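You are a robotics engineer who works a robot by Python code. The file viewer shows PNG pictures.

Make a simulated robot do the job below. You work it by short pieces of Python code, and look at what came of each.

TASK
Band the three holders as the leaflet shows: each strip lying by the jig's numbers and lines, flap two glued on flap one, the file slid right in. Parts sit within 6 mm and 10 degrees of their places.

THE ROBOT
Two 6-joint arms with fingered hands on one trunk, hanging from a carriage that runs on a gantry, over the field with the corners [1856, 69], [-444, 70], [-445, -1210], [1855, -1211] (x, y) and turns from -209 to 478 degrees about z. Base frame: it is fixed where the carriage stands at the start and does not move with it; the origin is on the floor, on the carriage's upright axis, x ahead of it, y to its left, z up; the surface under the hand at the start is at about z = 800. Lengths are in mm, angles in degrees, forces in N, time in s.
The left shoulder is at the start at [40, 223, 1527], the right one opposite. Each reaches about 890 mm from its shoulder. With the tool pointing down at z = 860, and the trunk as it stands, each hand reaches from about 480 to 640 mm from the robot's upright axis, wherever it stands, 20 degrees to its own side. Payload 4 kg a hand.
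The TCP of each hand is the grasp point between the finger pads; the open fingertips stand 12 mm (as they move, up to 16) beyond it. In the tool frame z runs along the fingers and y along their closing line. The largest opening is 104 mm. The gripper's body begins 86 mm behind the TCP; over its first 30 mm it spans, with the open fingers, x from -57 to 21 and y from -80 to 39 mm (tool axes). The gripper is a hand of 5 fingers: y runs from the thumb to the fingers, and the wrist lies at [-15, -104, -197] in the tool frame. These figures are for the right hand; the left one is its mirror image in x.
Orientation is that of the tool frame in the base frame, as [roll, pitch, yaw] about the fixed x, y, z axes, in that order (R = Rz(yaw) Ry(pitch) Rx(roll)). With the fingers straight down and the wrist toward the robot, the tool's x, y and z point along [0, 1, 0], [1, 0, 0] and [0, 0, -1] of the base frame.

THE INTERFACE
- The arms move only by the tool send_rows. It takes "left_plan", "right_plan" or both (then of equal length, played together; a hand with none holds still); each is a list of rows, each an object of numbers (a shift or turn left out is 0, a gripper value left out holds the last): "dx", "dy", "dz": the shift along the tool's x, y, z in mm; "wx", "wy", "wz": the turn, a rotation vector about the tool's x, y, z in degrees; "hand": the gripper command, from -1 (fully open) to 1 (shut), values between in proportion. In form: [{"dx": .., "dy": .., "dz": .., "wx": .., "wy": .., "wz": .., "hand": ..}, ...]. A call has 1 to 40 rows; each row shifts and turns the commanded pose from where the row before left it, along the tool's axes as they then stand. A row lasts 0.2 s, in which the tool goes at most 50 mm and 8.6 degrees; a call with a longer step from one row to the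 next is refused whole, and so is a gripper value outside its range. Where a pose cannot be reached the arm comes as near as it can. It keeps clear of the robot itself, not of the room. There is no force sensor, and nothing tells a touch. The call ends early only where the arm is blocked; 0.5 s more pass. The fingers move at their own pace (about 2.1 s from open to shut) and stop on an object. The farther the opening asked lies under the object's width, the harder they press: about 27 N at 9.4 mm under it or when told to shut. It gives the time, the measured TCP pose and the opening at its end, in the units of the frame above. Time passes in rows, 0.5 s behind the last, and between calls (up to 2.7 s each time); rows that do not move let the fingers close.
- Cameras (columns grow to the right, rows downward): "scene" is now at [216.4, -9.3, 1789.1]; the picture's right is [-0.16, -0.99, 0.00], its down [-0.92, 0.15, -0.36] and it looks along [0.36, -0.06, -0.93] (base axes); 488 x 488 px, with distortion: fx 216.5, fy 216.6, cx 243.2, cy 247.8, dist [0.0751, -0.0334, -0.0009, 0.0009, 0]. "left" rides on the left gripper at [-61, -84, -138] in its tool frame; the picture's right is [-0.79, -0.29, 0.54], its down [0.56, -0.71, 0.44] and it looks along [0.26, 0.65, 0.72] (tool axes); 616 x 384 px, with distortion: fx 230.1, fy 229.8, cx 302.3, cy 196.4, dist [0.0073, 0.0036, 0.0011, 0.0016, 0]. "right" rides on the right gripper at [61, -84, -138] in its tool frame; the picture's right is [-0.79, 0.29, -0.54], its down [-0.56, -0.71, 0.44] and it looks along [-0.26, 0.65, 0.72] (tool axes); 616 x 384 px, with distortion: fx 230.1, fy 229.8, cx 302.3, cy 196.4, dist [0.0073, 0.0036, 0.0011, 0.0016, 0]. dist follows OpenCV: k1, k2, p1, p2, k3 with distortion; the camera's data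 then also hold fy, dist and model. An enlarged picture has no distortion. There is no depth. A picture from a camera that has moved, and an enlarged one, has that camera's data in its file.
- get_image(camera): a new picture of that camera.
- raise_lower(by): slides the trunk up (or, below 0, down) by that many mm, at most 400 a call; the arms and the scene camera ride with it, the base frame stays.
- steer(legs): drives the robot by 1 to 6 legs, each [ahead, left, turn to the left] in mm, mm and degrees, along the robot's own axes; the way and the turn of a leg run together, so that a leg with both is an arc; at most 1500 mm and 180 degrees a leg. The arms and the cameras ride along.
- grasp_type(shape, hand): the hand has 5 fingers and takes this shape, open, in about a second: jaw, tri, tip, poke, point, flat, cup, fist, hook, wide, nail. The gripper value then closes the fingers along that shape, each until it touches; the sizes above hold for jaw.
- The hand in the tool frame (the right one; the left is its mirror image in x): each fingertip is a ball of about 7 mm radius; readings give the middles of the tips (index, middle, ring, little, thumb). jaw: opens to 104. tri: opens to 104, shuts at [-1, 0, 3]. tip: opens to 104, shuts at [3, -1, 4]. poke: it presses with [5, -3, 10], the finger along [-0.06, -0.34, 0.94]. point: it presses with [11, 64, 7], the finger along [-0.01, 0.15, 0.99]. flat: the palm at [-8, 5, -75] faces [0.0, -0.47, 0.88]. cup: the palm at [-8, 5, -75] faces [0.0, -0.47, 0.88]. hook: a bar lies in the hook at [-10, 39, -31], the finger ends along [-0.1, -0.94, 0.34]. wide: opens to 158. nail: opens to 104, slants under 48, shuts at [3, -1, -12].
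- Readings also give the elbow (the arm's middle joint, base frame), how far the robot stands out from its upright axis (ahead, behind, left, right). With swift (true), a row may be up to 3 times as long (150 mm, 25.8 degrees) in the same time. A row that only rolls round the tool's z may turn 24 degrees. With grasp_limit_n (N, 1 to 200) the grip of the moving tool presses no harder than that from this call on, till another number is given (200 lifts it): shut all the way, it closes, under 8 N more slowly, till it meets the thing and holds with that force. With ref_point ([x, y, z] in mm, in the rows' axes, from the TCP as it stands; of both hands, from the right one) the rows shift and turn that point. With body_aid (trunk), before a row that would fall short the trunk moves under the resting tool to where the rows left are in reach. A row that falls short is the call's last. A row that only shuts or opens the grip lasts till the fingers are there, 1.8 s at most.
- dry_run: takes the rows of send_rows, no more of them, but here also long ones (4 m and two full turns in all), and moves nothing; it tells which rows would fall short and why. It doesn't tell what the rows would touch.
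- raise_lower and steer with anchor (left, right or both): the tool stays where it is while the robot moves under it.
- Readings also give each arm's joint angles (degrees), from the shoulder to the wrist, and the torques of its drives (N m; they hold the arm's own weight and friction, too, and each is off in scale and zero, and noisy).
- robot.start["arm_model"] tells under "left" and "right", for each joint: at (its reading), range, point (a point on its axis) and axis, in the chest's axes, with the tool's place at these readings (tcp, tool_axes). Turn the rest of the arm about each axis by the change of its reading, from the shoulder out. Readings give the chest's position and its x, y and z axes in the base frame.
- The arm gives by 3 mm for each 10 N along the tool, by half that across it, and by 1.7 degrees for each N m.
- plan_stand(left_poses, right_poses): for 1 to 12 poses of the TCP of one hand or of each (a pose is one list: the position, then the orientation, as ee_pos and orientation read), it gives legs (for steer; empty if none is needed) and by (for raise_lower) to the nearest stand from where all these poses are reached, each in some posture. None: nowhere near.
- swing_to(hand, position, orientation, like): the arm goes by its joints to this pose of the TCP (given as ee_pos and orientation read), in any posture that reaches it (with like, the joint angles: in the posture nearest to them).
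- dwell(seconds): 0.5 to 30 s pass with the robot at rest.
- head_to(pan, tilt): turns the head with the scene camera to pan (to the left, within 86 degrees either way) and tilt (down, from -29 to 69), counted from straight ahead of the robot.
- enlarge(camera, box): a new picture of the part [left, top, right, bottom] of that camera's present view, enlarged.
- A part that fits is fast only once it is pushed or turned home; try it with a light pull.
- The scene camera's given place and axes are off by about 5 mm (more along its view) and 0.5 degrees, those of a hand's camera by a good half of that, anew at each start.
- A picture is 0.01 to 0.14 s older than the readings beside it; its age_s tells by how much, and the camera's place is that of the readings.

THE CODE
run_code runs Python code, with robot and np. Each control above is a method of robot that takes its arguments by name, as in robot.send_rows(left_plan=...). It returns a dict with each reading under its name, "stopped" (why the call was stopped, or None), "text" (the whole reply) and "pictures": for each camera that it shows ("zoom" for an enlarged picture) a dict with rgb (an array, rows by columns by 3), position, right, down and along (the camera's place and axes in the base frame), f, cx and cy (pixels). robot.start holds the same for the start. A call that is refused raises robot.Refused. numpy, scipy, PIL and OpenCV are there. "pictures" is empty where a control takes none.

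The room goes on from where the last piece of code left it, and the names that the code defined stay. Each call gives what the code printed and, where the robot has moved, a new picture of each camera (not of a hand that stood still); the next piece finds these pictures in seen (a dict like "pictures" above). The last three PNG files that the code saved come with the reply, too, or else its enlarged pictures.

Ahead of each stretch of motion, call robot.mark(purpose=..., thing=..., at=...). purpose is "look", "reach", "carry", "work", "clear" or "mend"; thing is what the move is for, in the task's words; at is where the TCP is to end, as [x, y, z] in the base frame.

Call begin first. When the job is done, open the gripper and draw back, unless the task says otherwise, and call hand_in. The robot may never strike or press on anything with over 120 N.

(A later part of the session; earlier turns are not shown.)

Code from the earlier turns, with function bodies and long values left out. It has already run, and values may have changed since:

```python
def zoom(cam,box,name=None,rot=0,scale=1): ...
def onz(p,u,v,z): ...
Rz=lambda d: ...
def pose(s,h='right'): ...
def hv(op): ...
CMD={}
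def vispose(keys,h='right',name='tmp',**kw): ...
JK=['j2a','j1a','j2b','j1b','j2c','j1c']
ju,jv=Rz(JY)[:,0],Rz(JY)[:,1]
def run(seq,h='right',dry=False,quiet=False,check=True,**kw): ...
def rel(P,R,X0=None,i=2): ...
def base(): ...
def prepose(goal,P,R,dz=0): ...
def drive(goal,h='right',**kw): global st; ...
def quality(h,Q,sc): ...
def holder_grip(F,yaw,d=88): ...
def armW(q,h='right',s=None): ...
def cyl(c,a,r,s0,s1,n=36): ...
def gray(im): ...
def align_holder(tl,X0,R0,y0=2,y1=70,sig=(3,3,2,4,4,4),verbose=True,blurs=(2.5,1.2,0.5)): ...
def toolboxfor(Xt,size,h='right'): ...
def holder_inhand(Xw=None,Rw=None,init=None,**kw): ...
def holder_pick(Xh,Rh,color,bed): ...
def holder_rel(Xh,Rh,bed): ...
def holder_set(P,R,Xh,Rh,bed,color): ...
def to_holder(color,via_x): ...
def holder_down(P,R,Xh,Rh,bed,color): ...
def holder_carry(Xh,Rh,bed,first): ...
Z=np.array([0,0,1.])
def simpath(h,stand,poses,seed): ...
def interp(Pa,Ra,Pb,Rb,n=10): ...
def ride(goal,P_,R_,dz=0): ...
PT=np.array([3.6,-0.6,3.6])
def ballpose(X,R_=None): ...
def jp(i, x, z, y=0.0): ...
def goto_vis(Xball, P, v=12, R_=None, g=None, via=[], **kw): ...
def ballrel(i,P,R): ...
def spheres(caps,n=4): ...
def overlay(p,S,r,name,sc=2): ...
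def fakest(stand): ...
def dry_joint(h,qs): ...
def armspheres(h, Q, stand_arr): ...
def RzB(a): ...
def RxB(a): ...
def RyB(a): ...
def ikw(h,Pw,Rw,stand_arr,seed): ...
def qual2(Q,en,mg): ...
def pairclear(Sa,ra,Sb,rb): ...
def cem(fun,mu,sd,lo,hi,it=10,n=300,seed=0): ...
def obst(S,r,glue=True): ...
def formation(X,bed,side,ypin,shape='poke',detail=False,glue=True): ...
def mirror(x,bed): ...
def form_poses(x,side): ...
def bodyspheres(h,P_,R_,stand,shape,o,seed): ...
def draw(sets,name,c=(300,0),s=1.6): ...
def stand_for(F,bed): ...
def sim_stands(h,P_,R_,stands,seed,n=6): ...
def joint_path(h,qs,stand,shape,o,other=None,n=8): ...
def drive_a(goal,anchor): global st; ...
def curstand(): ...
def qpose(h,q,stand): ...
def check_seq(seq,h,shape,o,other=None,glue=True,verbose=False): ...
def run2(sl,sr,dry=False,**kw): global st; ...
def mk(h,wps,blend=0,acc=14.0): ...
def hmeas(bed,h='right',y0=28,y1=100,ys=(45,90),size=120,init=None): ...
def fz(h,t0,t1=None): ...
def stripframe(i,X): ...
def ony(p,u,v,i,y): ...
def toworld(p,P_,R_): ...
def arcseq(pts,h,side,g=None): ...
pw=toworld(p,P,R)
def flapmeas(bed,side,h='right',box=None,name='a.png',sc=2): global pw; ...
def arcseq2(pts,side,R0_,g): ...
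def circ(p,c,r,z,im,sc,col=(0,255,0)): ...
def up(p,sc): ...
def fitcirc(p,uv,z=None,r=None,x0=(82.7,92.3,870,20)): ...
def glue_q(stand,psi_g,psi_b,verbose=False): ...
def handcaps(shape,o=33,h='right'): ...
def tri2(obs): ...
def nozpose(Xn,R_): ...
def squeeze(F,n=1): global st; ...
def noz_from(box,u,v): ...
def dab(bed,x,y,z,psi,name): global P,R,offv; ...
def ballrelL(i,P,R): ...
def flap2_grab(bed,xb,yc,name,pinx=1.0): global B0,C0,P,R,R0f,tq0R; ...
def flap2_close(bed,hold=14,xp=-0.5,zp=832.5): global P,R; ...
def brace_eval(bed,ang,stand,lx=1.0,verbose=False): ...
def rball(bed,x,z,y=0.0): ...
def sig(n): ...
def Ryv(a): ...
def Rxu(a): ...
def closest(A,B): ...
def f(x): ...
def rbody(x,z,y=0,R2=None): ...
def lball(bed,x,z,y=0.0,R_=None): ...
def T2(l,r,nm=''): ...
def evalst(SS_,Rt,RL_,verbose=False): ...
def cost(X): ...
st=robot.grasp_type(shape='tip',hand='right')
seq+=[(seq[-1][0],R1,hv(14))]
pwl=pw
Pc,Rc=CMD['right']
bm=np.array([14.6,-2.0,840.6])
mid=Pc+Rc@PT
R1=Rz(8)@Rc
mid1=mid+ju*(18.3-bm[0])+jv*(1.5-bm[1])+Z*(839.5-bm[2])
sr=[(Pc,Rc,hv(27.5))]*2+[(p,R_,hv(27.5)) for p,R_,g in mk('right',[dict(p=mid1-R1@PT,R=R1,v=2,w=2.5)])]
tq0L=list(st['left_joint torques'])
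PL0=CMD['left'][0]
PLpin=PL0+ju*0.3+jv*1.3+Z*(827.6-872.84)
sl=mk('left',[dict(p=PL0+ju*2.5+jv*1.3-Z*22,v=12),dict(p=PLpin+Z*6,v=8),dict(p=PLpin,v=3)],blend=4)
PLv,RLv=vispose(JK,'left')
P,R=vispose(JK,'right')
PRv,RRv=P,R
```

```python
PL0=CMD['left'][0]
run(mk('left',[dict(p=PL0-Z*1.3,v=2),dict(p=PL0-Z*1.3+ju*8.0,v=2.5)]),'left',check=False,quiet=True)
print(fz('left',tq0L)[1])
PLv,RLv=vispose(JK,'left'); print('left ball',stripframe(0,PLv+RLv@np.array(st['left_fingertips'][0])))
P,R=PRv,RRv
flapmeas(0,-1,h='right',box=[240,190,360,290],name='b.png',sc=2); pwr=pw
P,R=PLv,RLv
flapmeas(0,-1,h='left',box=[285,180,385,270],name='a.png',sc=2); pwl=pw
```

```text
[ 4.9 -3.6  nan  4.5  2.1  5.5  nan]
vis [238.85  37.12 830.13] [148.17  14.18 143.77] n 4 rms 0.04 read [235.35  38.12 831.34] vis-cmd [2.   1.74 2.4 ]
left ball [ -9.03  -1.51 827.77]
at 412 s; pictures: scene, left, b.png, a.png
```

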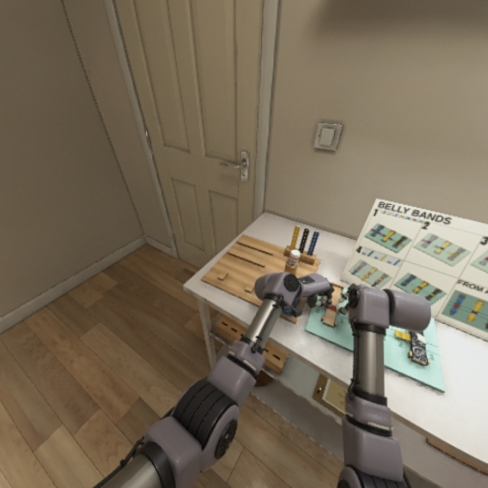

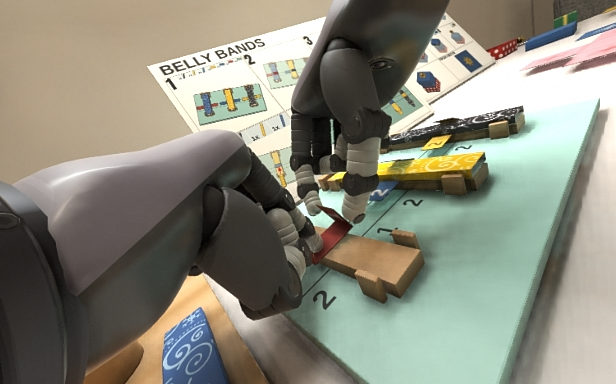

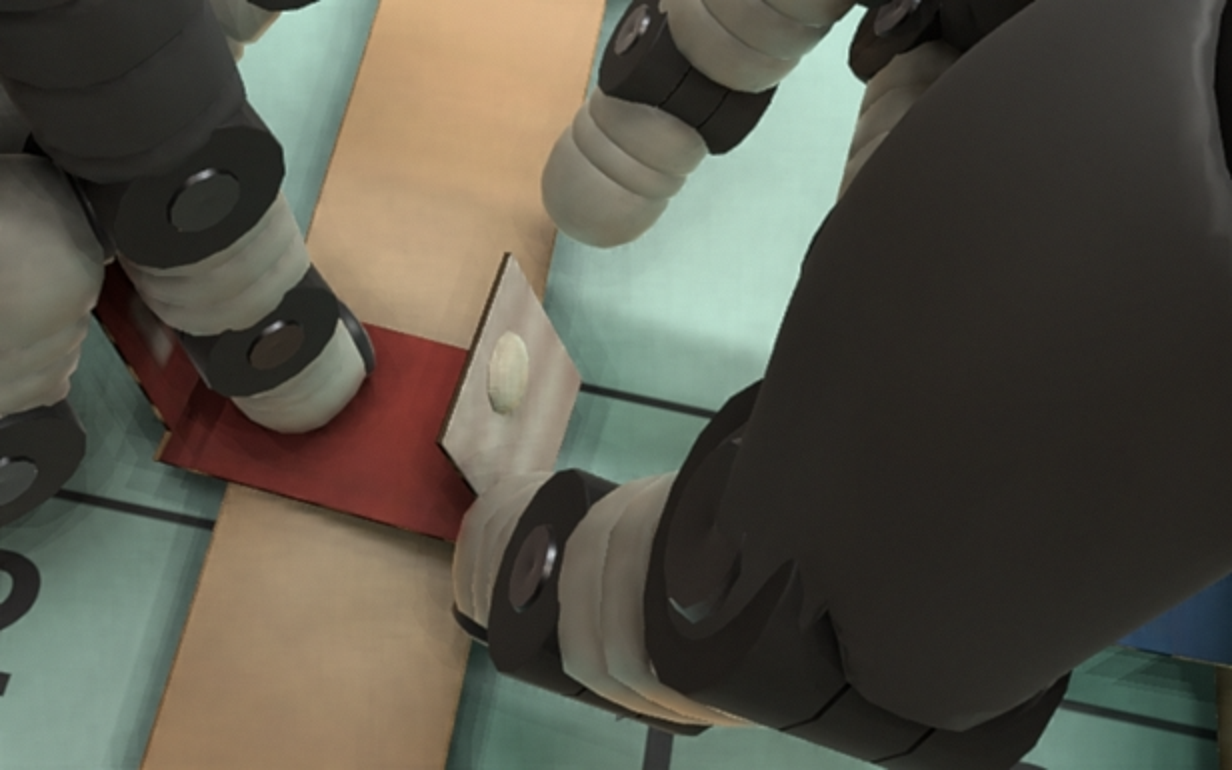

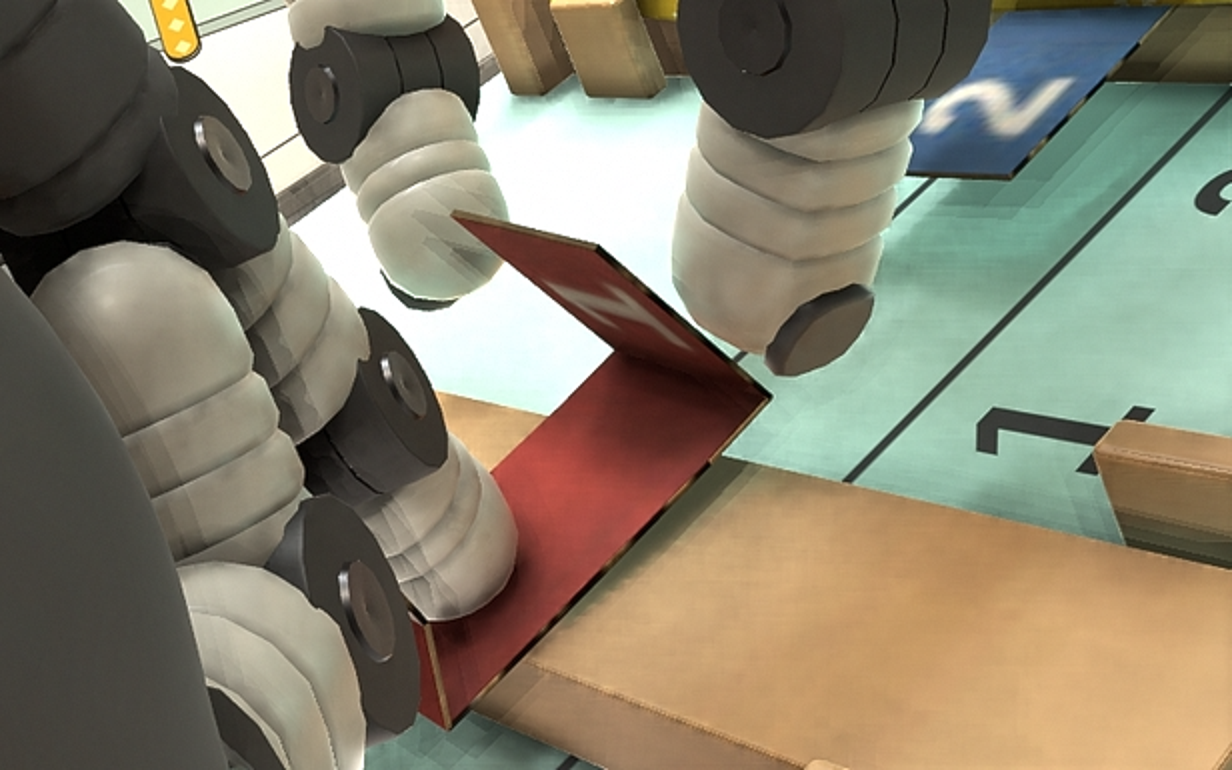

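```python
T2((597,246),(441,443),'f1 end front')
T2((453,214),(508,254),'f1 end rear')
T2((615,350),(581,380),'B rear')
T2((450,727),(157,459),"A' front")
T2((427,623),(170,432),"B' front")
print('B front',ony(pwl,771/2,397/2,0,-12))
print(st['left_fingertips'])
print([stripframe(0,PLv+RLv@np.array(t)).round(1) for t in st['left_fingertips']])
```

```text
f1 end front [  7.3 -14.6 848.4] [0.3, 0.3]
f1 end rear [  9.3   6.1 848.5] [0.29, 0.29]
B rear [ 19.6   5.5 826.8] [0.49, 0.49]
A' front [-21.8 -11.  821.4] [0.24, 0.24]
B' front [-19.8 -11.6 830.5] [0.29, 0.29]
B front [ 19.96 -12.   824.15]
[[-5.6, -3.1, 2.6], [9.9, -4.5, -47.2], [26.4, -7.0, -55.0], [42.0, -9.1, -62.5], [-5.7, -4.5, -40.5]]
[array([ -9. ,  -1.5, 827.8]), array([-46.1,  -5.3, 864.3]), array([-63.2,   1.6, 865.4]), array([-79.3,   8.2, 866.7]), array([-31.4, -13.6, 862.6])]
at 412 s; pictures: none, as the robot has not moved
```

```python
Pc,Rc=CMD['right']; bm=ballrel(0,PRv,RRv).mean(0); mid=Pc+Rc@PT
R1=Rz(-7.5)@Rc; mid1=mid+ju*(11.1-bm[0])+jv*(-4.4-bm[1])+Z*(842.3-bm[2])
robot.mark(purpose='mend',thing='flap one of the red strip',at=[float(v) for v in mid1.round()])
run(mk('right',[dict(p=mid1-R1@PT,R=R1,v=3,w=3)]),'right',check=False,quiet=True)
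P,R=vispose(JK,'right'); print(ballrel(0,P,R)); PRv,RRv=P,R
flapmeas(0,-1,h='right',box=[250,200,350,280],name='b.png',sc=2); pwr=pw
P,R=PLv,RLv
flapmeas(0,-1,h='left',box=[285,180,385,270],name='a.png',sc=2); pwl=pw
```

```text
vis [267.95  32.36 844.24] [-177.12  -24.31  168.41] n 1 rms 0.00 read [265.31  29.95 844.03] vis-cmd [ 0.37  1.92 -1.43]
[[ 13.65  17.59 843.29]
 [  7.92 -25.07 842.03]]
at 413 s; pictures: scene, right, b.png, a.png
```

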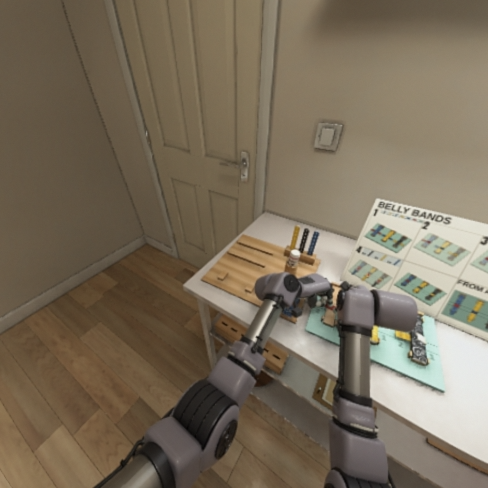

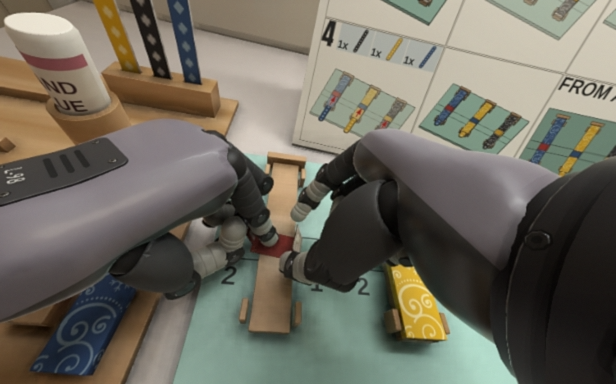

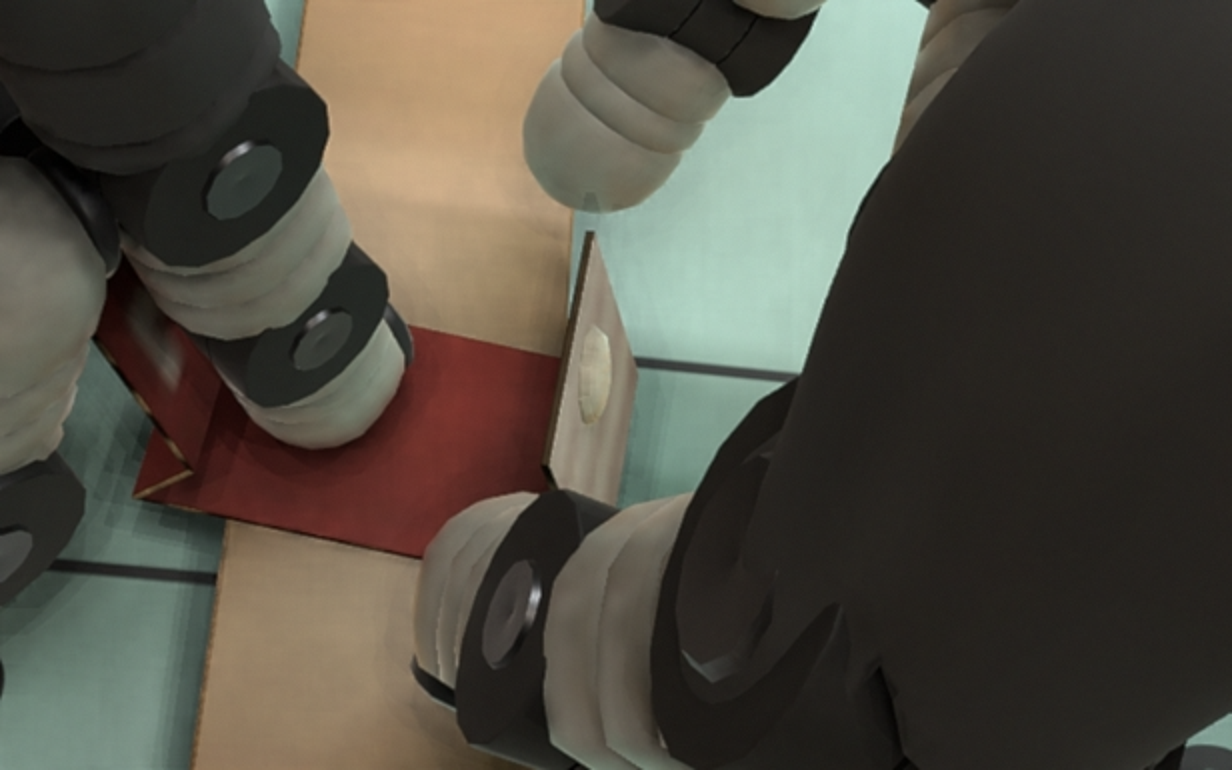

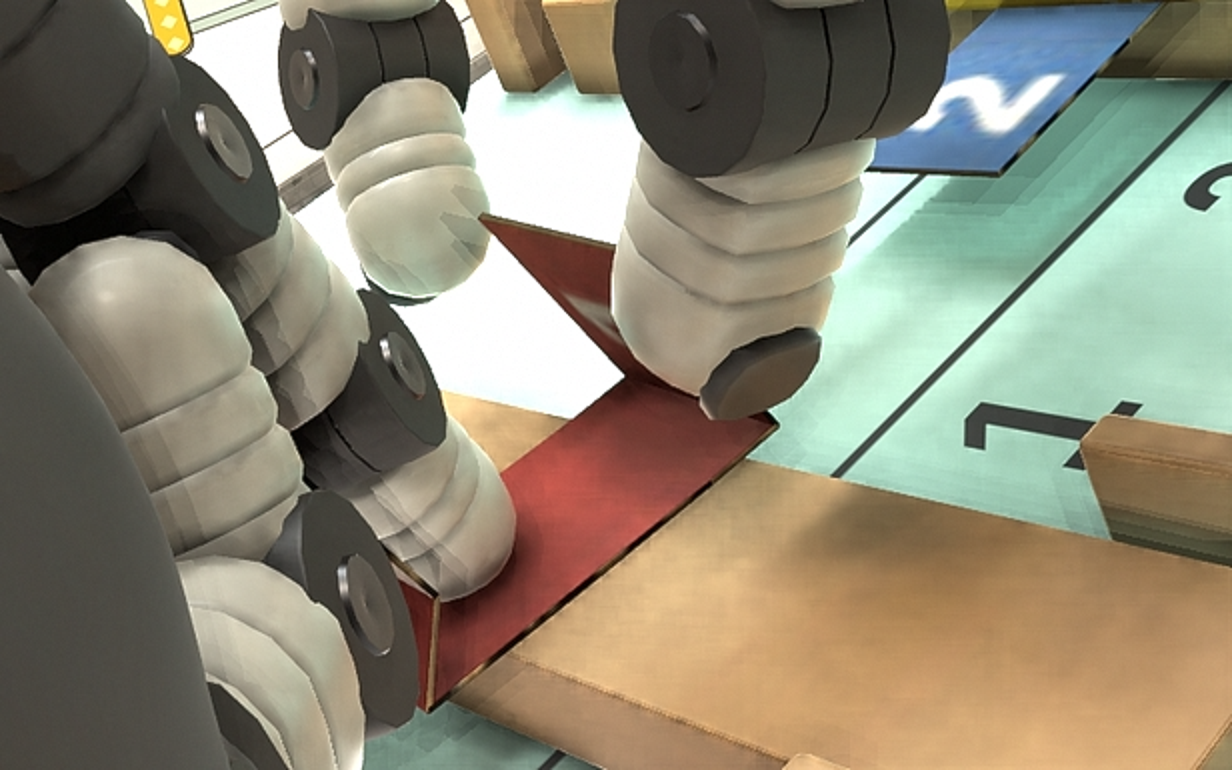

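```python
PLv,RLv=vispose(JK,'left'); P,R=PLv,RLv
flapmeas(0,-1,h='left',box=[285,180,385,270],name='a0.png',sc=2); pwl=pw
import os; os.remove('a0.png')
e1=T2((480,215),(591,231),'f1 end rear')
T2((626,378),(637,375),'B rear')
T2((428,710),(135,496),"A' front")
T2((438,600),(191,472),"B' front")
print('f1 end front',stripframe(0,onz(pwr,545/2,464/2,e1[2])),'B front',stripframe(0,onz(pwl,779/2,425/2,822.7)))
print([stripframe(0,PLv+RLv@np.array(t)).round(1) for t in st['left_fingertips']],fz('left',tq0L)[1])
```

```text
vis [239.71  36.55 829.35] [148.27  14.24 143.75] n 1 rms 0.00 read [234.87  36.97 828.55] vis-cmd [2.86 1.17 1.63]
f1 end rear [ 12.8   5.9 845.9] [0.07, 0.07]
B rear [ 20.3   5.2 822.8] [0.25, 0.25]
A' front [-21.7 -10.7 822.7] [0.06, 0.06]
B' front [-17.  -11.3 830.2] [0.07, 0.07]
f1 end front [ 10.25 -14.83 845.86] B front [ 18.18 -15.36 822.7 ]
[array([ -7.1,   0.3, 828. ]), array([-45.3,  -5.8, 863.5]), array([-62.4,   1. , 864.6]), array([-78.4,   7.7, 865.9]), array([-30.1, -13.7, 863.6])] [3.4 1.5 nan 3.  2.1 4.3 nan]
at 413 s; pictures: 1466_zoom.png, 1467_zoom.png, 1468_zoom.png
```

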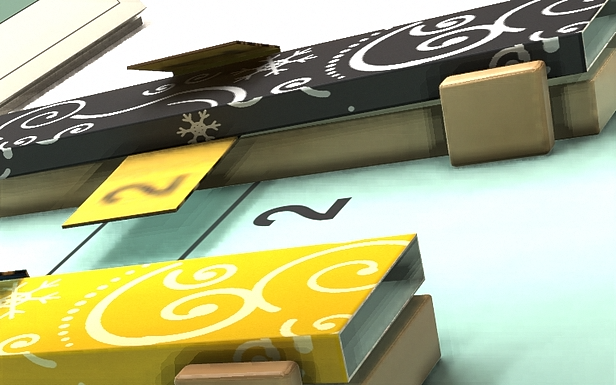

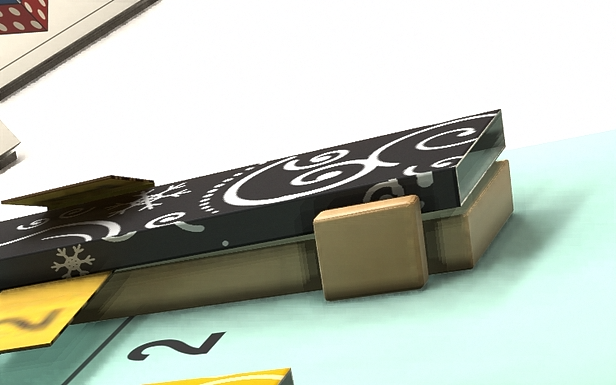

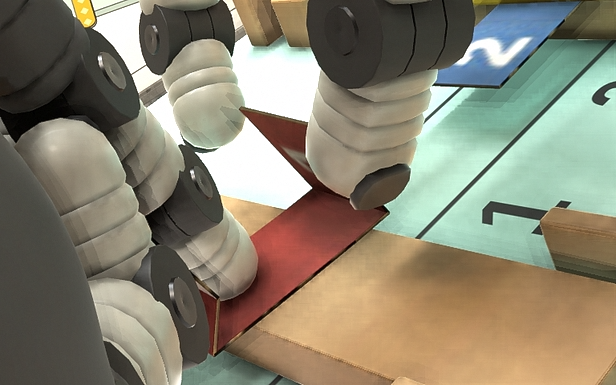

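```python
Pc,Rc=CMD['right']; mid=Pc+Rc@PT; R1=Rz(-1)@Rc
mid1=mid+ju*2.6-jv*1.0-Z*1.0
seq=[(mid1-R1@PT,R1,hv(27.5))]*2+[(mid1-R1@PT,R1,hv(14))]
run(seq,'right',check=False,grasp_limit_n=3)
P,R=vispose(JK,'right'); print(ballrel(0,P,R)); PRv,RRv=P,R
flapmeas(0,-1,h='right',box=[250,200,350,280],name='b.png',sc=2); pwr=pw
P,R=PLv,RLv
flapmeas(0,-1,h='left',box=[285,180,385,270],name='a.png',sc=2); pwl=pw
```

```text
stopped: None | t 414.5 | pos [269.0, 30.9, 843.8] ori [-177.1, -24.3, 167.5] open 16.4 tip
   q [46.3, -14.8, 0.0, 70.9, -11.3, -76.6, 38.5] chest [317.0, -698.1, 1112.5] tips [[6.1, 9.4, 3.2], [-9.9, -3.7, -50.8], [-25.6, -7.0, -59.1], [-42.7, -10.7, -64.3], [0.2, -14.1, 1.3]]
   rows 3 meas-cmd [-1.26  1.3  -0.87] rot [ 0.08 -0.13 -0.04]
vis [271.21  30.97 843.65] [-177.21  -24.4   167.54] n 1 rms 0.00 read [267.21  30.12 844.05] vis-cmd [ 0.95  1.37 -1.01]
[[ 14.8    5.44 842.85]
 [ 13.92 -18.84 843.18]]
at 415 s; pictures: scene, right, b.png, a.png
```

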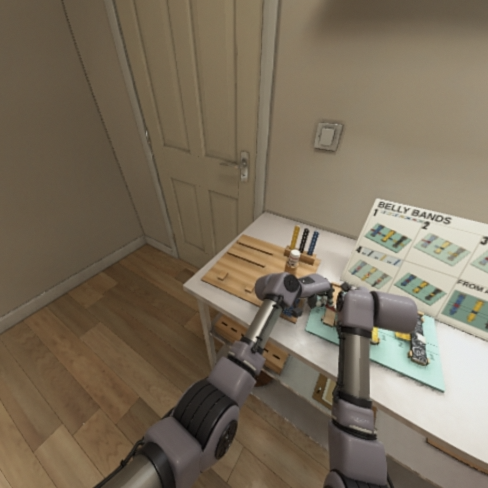

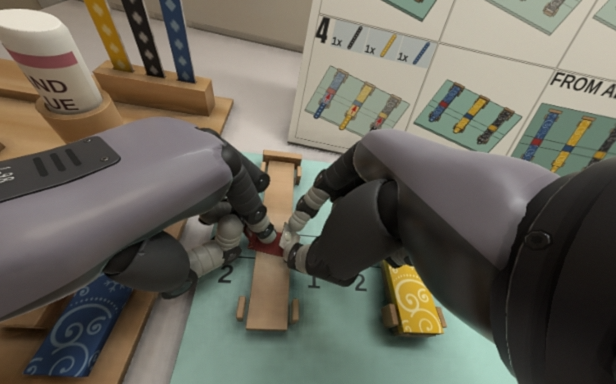

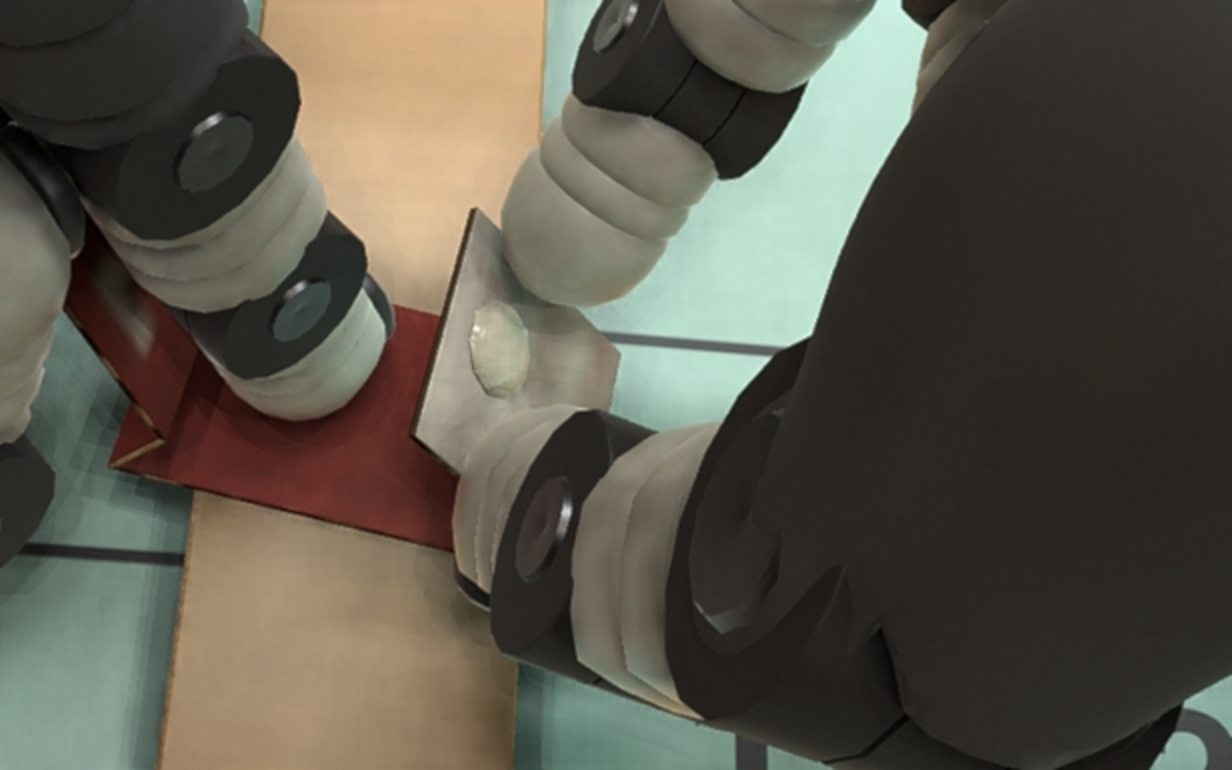

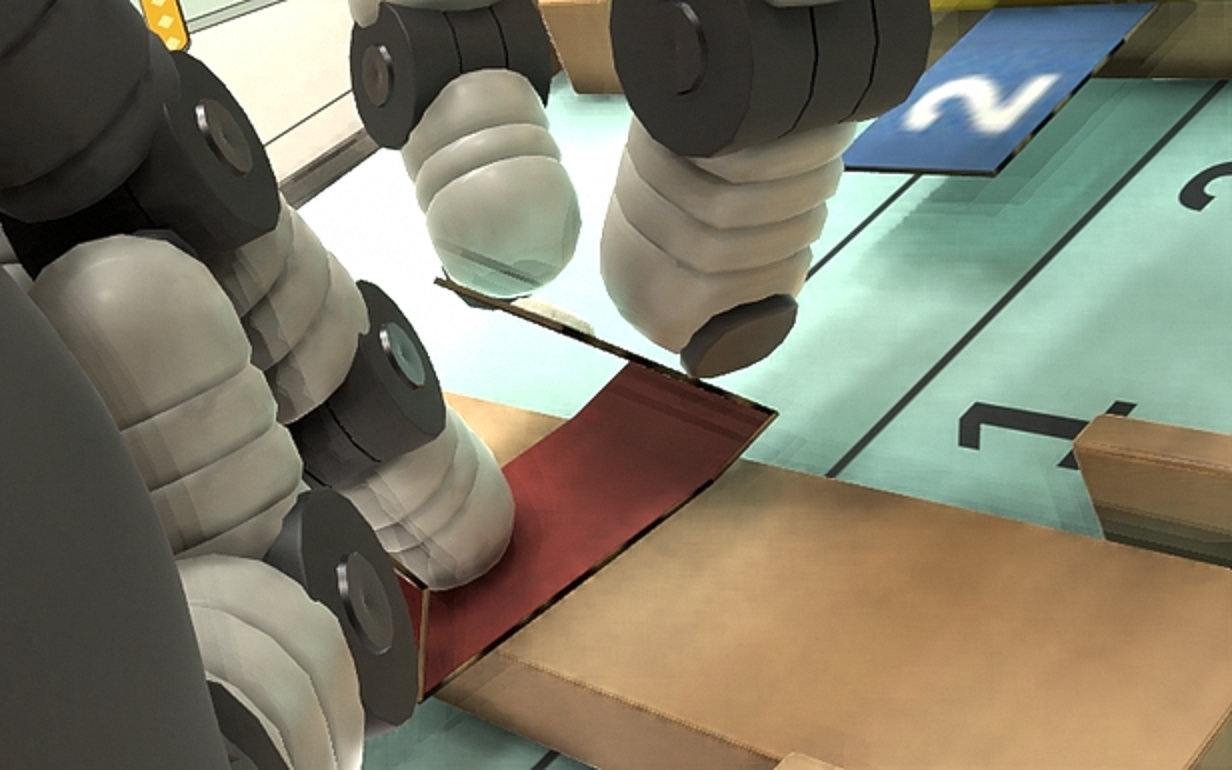

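```python
Pc,Rc=CMD['right']; bm=ballrel(0,PRv,RRv).mean(0); Rtp=Rc.copy()
midref=Pc+Rc@PT; bref=np.array([13.3,-5.5,843.0])
def rtip(x,z,y=-3.0,R_=None):
    R_=Rtp if R_ is None else R_
    return midref+ju*(x-bref[0])+jv*(y-bref[1])+Z*(z-bref[2])-R_@PT
robot.mark(purpose='mend',thing='flap one of the red strip',at=[float(v) for v in rtip(32,828).round()])
seq=mk('right',[dict(p=rtip(18,849,-5),g=hv(12),v=5),dict(p=rtip(15,858,-4),g=hv(2),v=5),dict(p=rtip(4,858),g=hv(2),v=5),dict(p=rtip(4.5,847),g=hv(2),v=4)],blend=3)
o=check_seq(seq,'right','tip',2,other=bodyspheres('left',*pose(st,'left'),curstand(),'poke',0,st['left_joint angles']))
run(seq,'right',check=False,grasp_limit_n=10,quiet=True)
P,R=vispose(JK,'right'); print(ballrel(0,P,R)); PRv,RRv=P,R
flapmeas(0,-1,h='right',box=[250,200,350,280],name='b.png',sc=1); pwr=pw
P,R=PLv,RLv
flapmeas(0,-1,h='left',box=[285,180,385,270],name='a.png',sc=2); pwl=pw
```

```text
min qual 9 obst 5 other 4
vis [263.43  31.9  846.98] [-177.13  -24.36  167.42] n 3 rms 0.05 read [260.48  31.03 846.25] vis-cmd [ 2.17  0.64 -1.69]
[[  4.95  -1.54 845.95]
 [ 10.97 -10.29 843.25]]
at 418 s; pictures: scene, right, b.png, a.png
```

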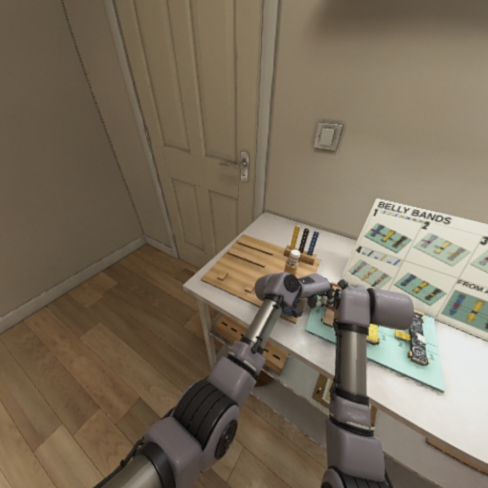

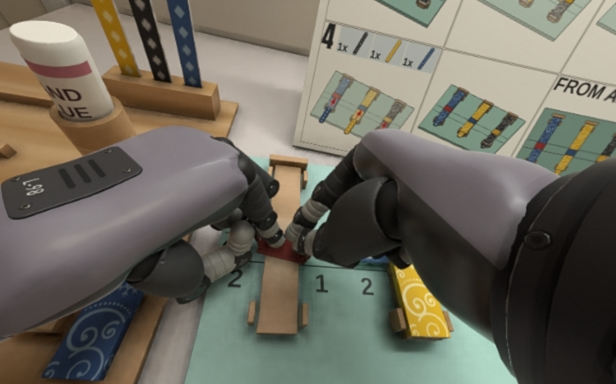

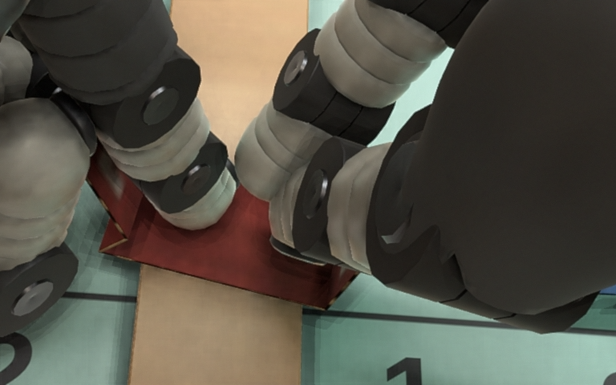

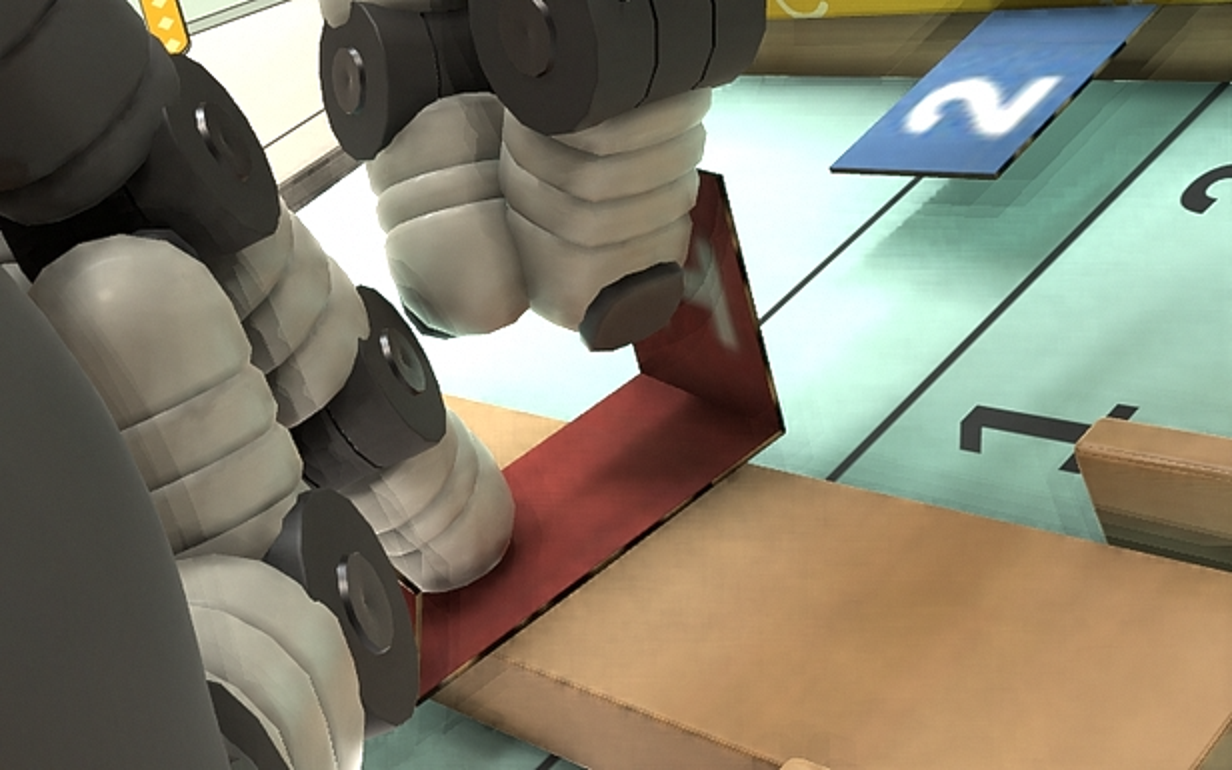

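```python
bref=bref+np.array([3.5,-2.9,-2.4])*0.8
pts=[(13,841),(20,837),(26,832.5),(30,829.3)]
seq=mk('right',[dict(p=rtip(x,z,-1.0),v=4.5) for x,z in pts],blend=2)
seq+=[seq[-1]]*3
run(seq,'right',check=False,quiet=True)
P,R=vispose(JK,'right'); print(ballrel(0,P,R)); PRv,RRv=P,R
flapmeas(0,-1,h='right',box=[230,200,350,290],name='b.png',sc=2); pwr=pw
P,R=PLv,RLv
flapmeas(0,-1,h='left',box=[285,180,385,270],name='a.png',sc=2); pwl=pw
```

```text
vis [284.94  38.72 831.83] [-177.07  -24.33  167.42] n 3 rms 0.02 read [282.11  38.24 832.68] vis-cmd [ 1.48  1.01 -1.05]
[[ 26.67   3.13 831.38]
 [ 34.08  -3.52 828.92]]
at 424 s; pictures: scene, right, b.png, a.png
```

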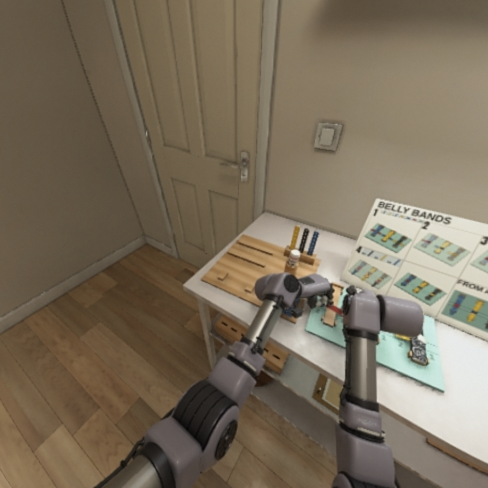

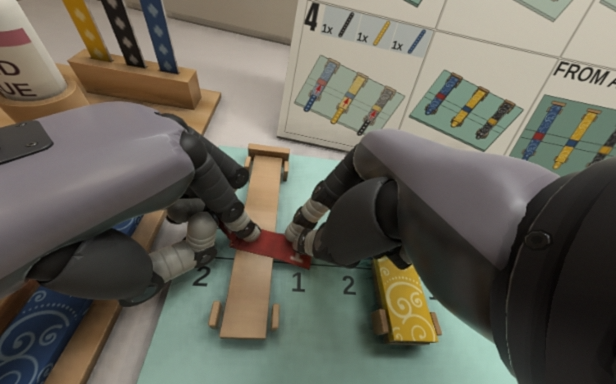

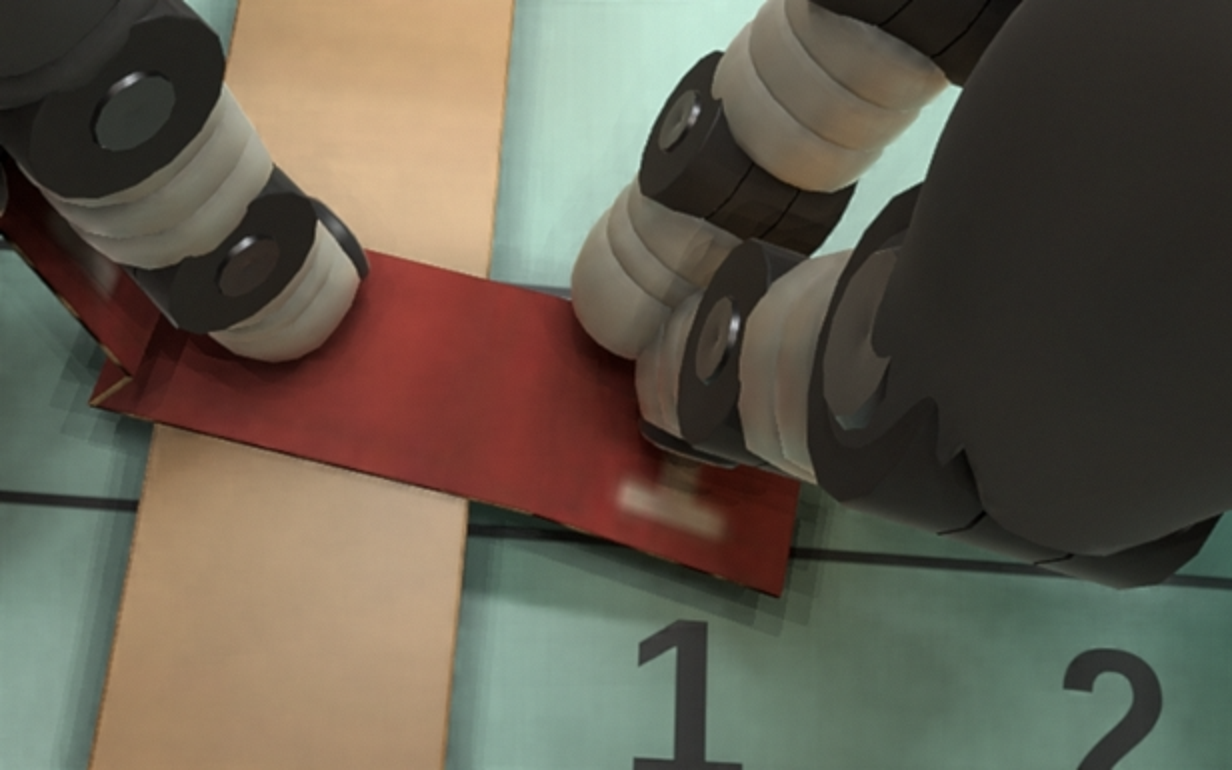

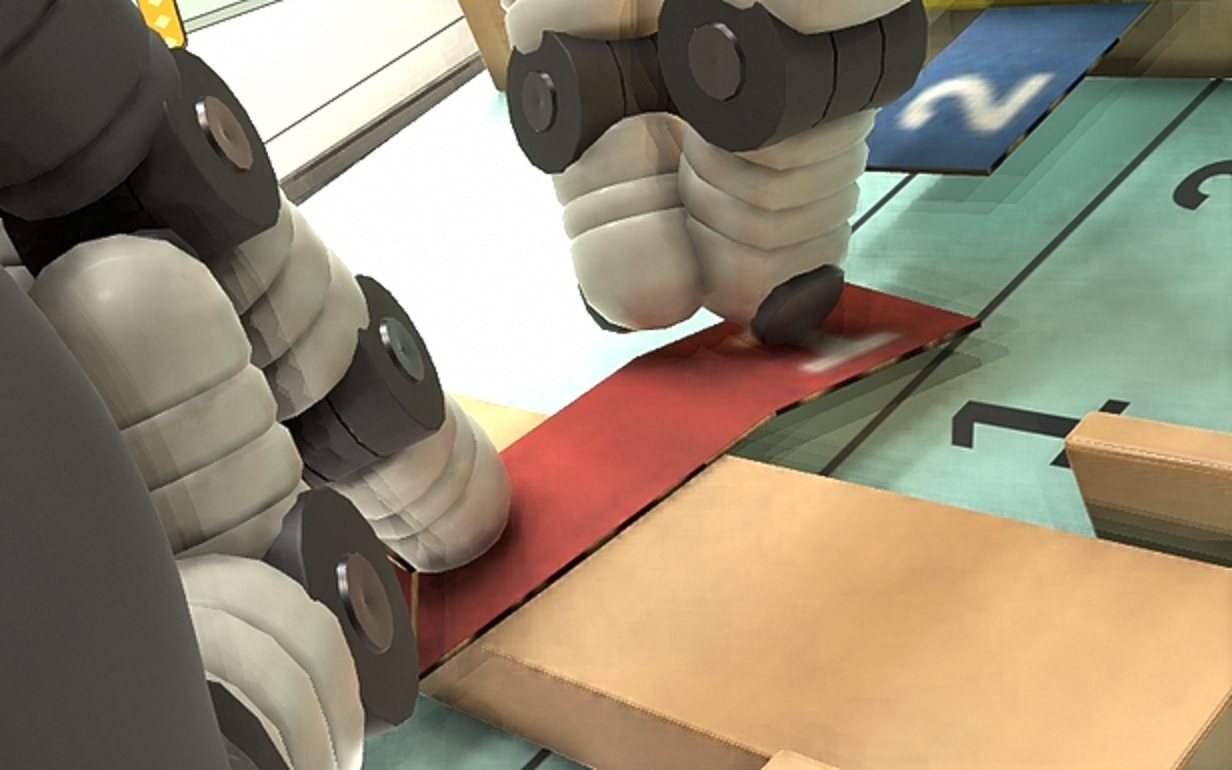

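```python
def stripyaw(a,b,p=None,z=822.6):
    p=pwr if p is None else p
    A=stripframe(0,onz(p,a[0]/2,a[1]/2,z));B=stripframe(0,onz(p,b[0]/2,b[1]/2,z)); print(A.round(1),B.round(1),'yaw %.1f'%np.degrees(np.arctan2(*(B-A)[1::-1])))
stripyaw((90,403),(468,497))
seq=mk('right',[dict(p=rtip(30,828.3,1),v=2.5),dict(p=rtip(31,828.0,7.0),v=2.5)],blend=1)
run(seq,'right',check=False,quiet=True)
P,R=vispose(JK,'right'); print(ballrel(0,P,R)); PRv,RRv=P,R
flapmeas(0,-1,h='right',box=[225,200,350,295],name='b.png',sc=2); pwr=pw
```

```text
[-19.5  -8.4 822.6] [ 14.1 -14.3 822.6] yaw -10.1
vis [284.87  46.97 830.25] [-177.08  -24.41  167.48] n 3 rms 0.02 read [281.78  45.73 829.89] vis-cmd [ 1.17  1.21 -1.34]
[[ 27.38  11.35 829.8 ]
 [ 34.79   4.71 827.33]]
at 428 s; pictures: scene, right, b.png
```

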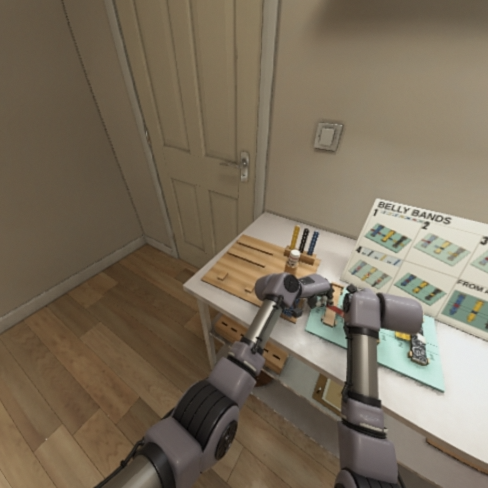

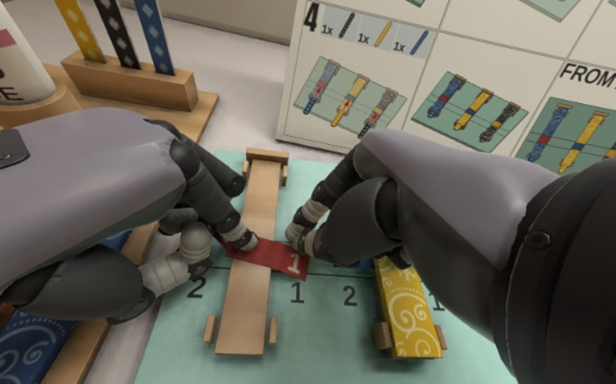

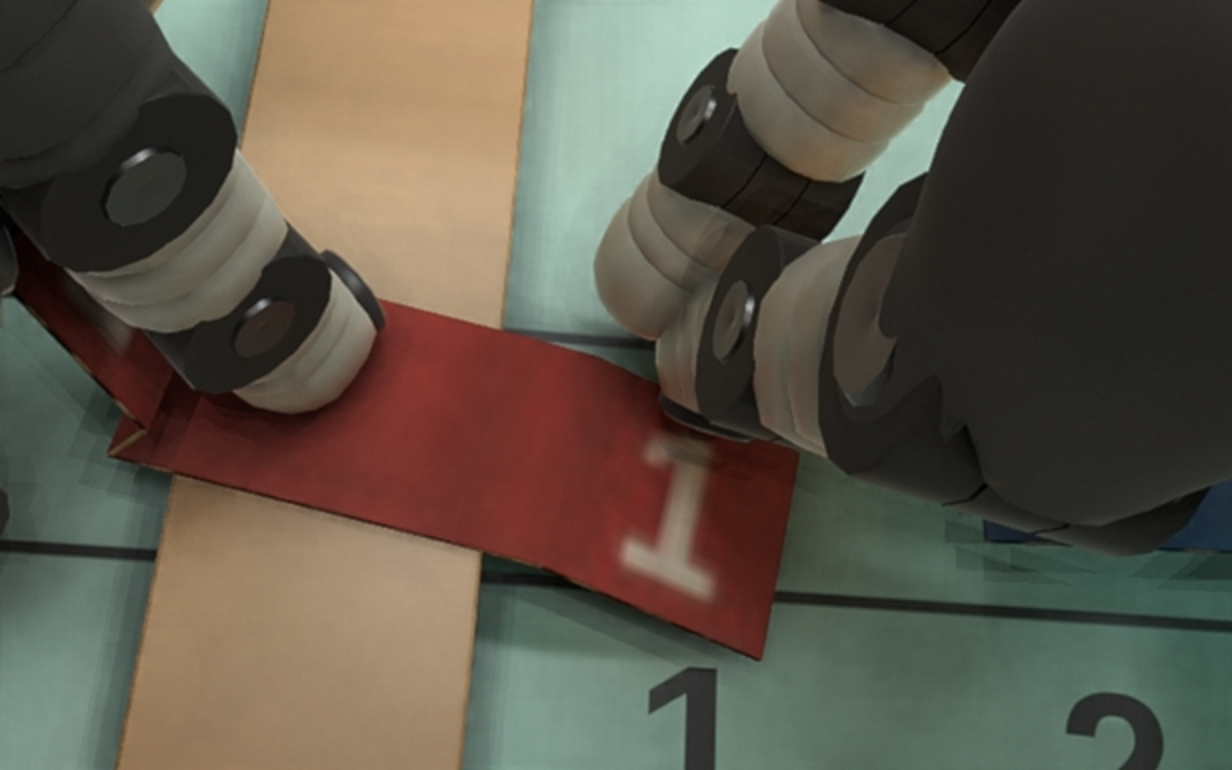

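```python
seq=mk('right',[dict(p=rtip(30,834,3),v=5),dict(p=rtip(25,846,-6),v=9),dict(p=rtip(30,847,-26),v=10),dict(p=rtip(31,840,-31),v=8)],blend=4)
o=check_seq(seq,'right','tip',2,other=bodyspheres('left',*pose(st,'left'),curstand(),'poke',0,st['left_joint angles']))
run(seq,'right',check=False,quiet=True)
P,R=vispose(JK,'right'); print(ballrel(0,P,R)); PRv,RRv=P,R
flapmeas(0,-1,h='right',box=[225,170,350,265],name='b.png',sc=2); pwr=pw
PLv,RLv=vispose(JK,'left'); P,R=PLv,RLv
flapmeas(0,-1,h='left',box=[285,180,385,270],name='a.png',sc=2); pwl=pw
```

```text
min qual 8 obst -2 other 22
vis [288.61   9.55 842.95] [-177.04  -24.36  167.46] n 1 rms 0.00 read [285.64   6.97 842.73] vis-cmd [ 1.32  1.61 -0.64]
[[ 27.56 -26.26 842.49]
 [ 34.97 -32.9  840.03]]
vis [240.8   36.9  828.24] [148.16  14.34 143.7 ] n 3 rms 0.02 read [235.65  37.31 828.41] vis-cmd [3.95 1.53 0.51]
at 434 s; pictures: scene, right, b.png, a.png
```

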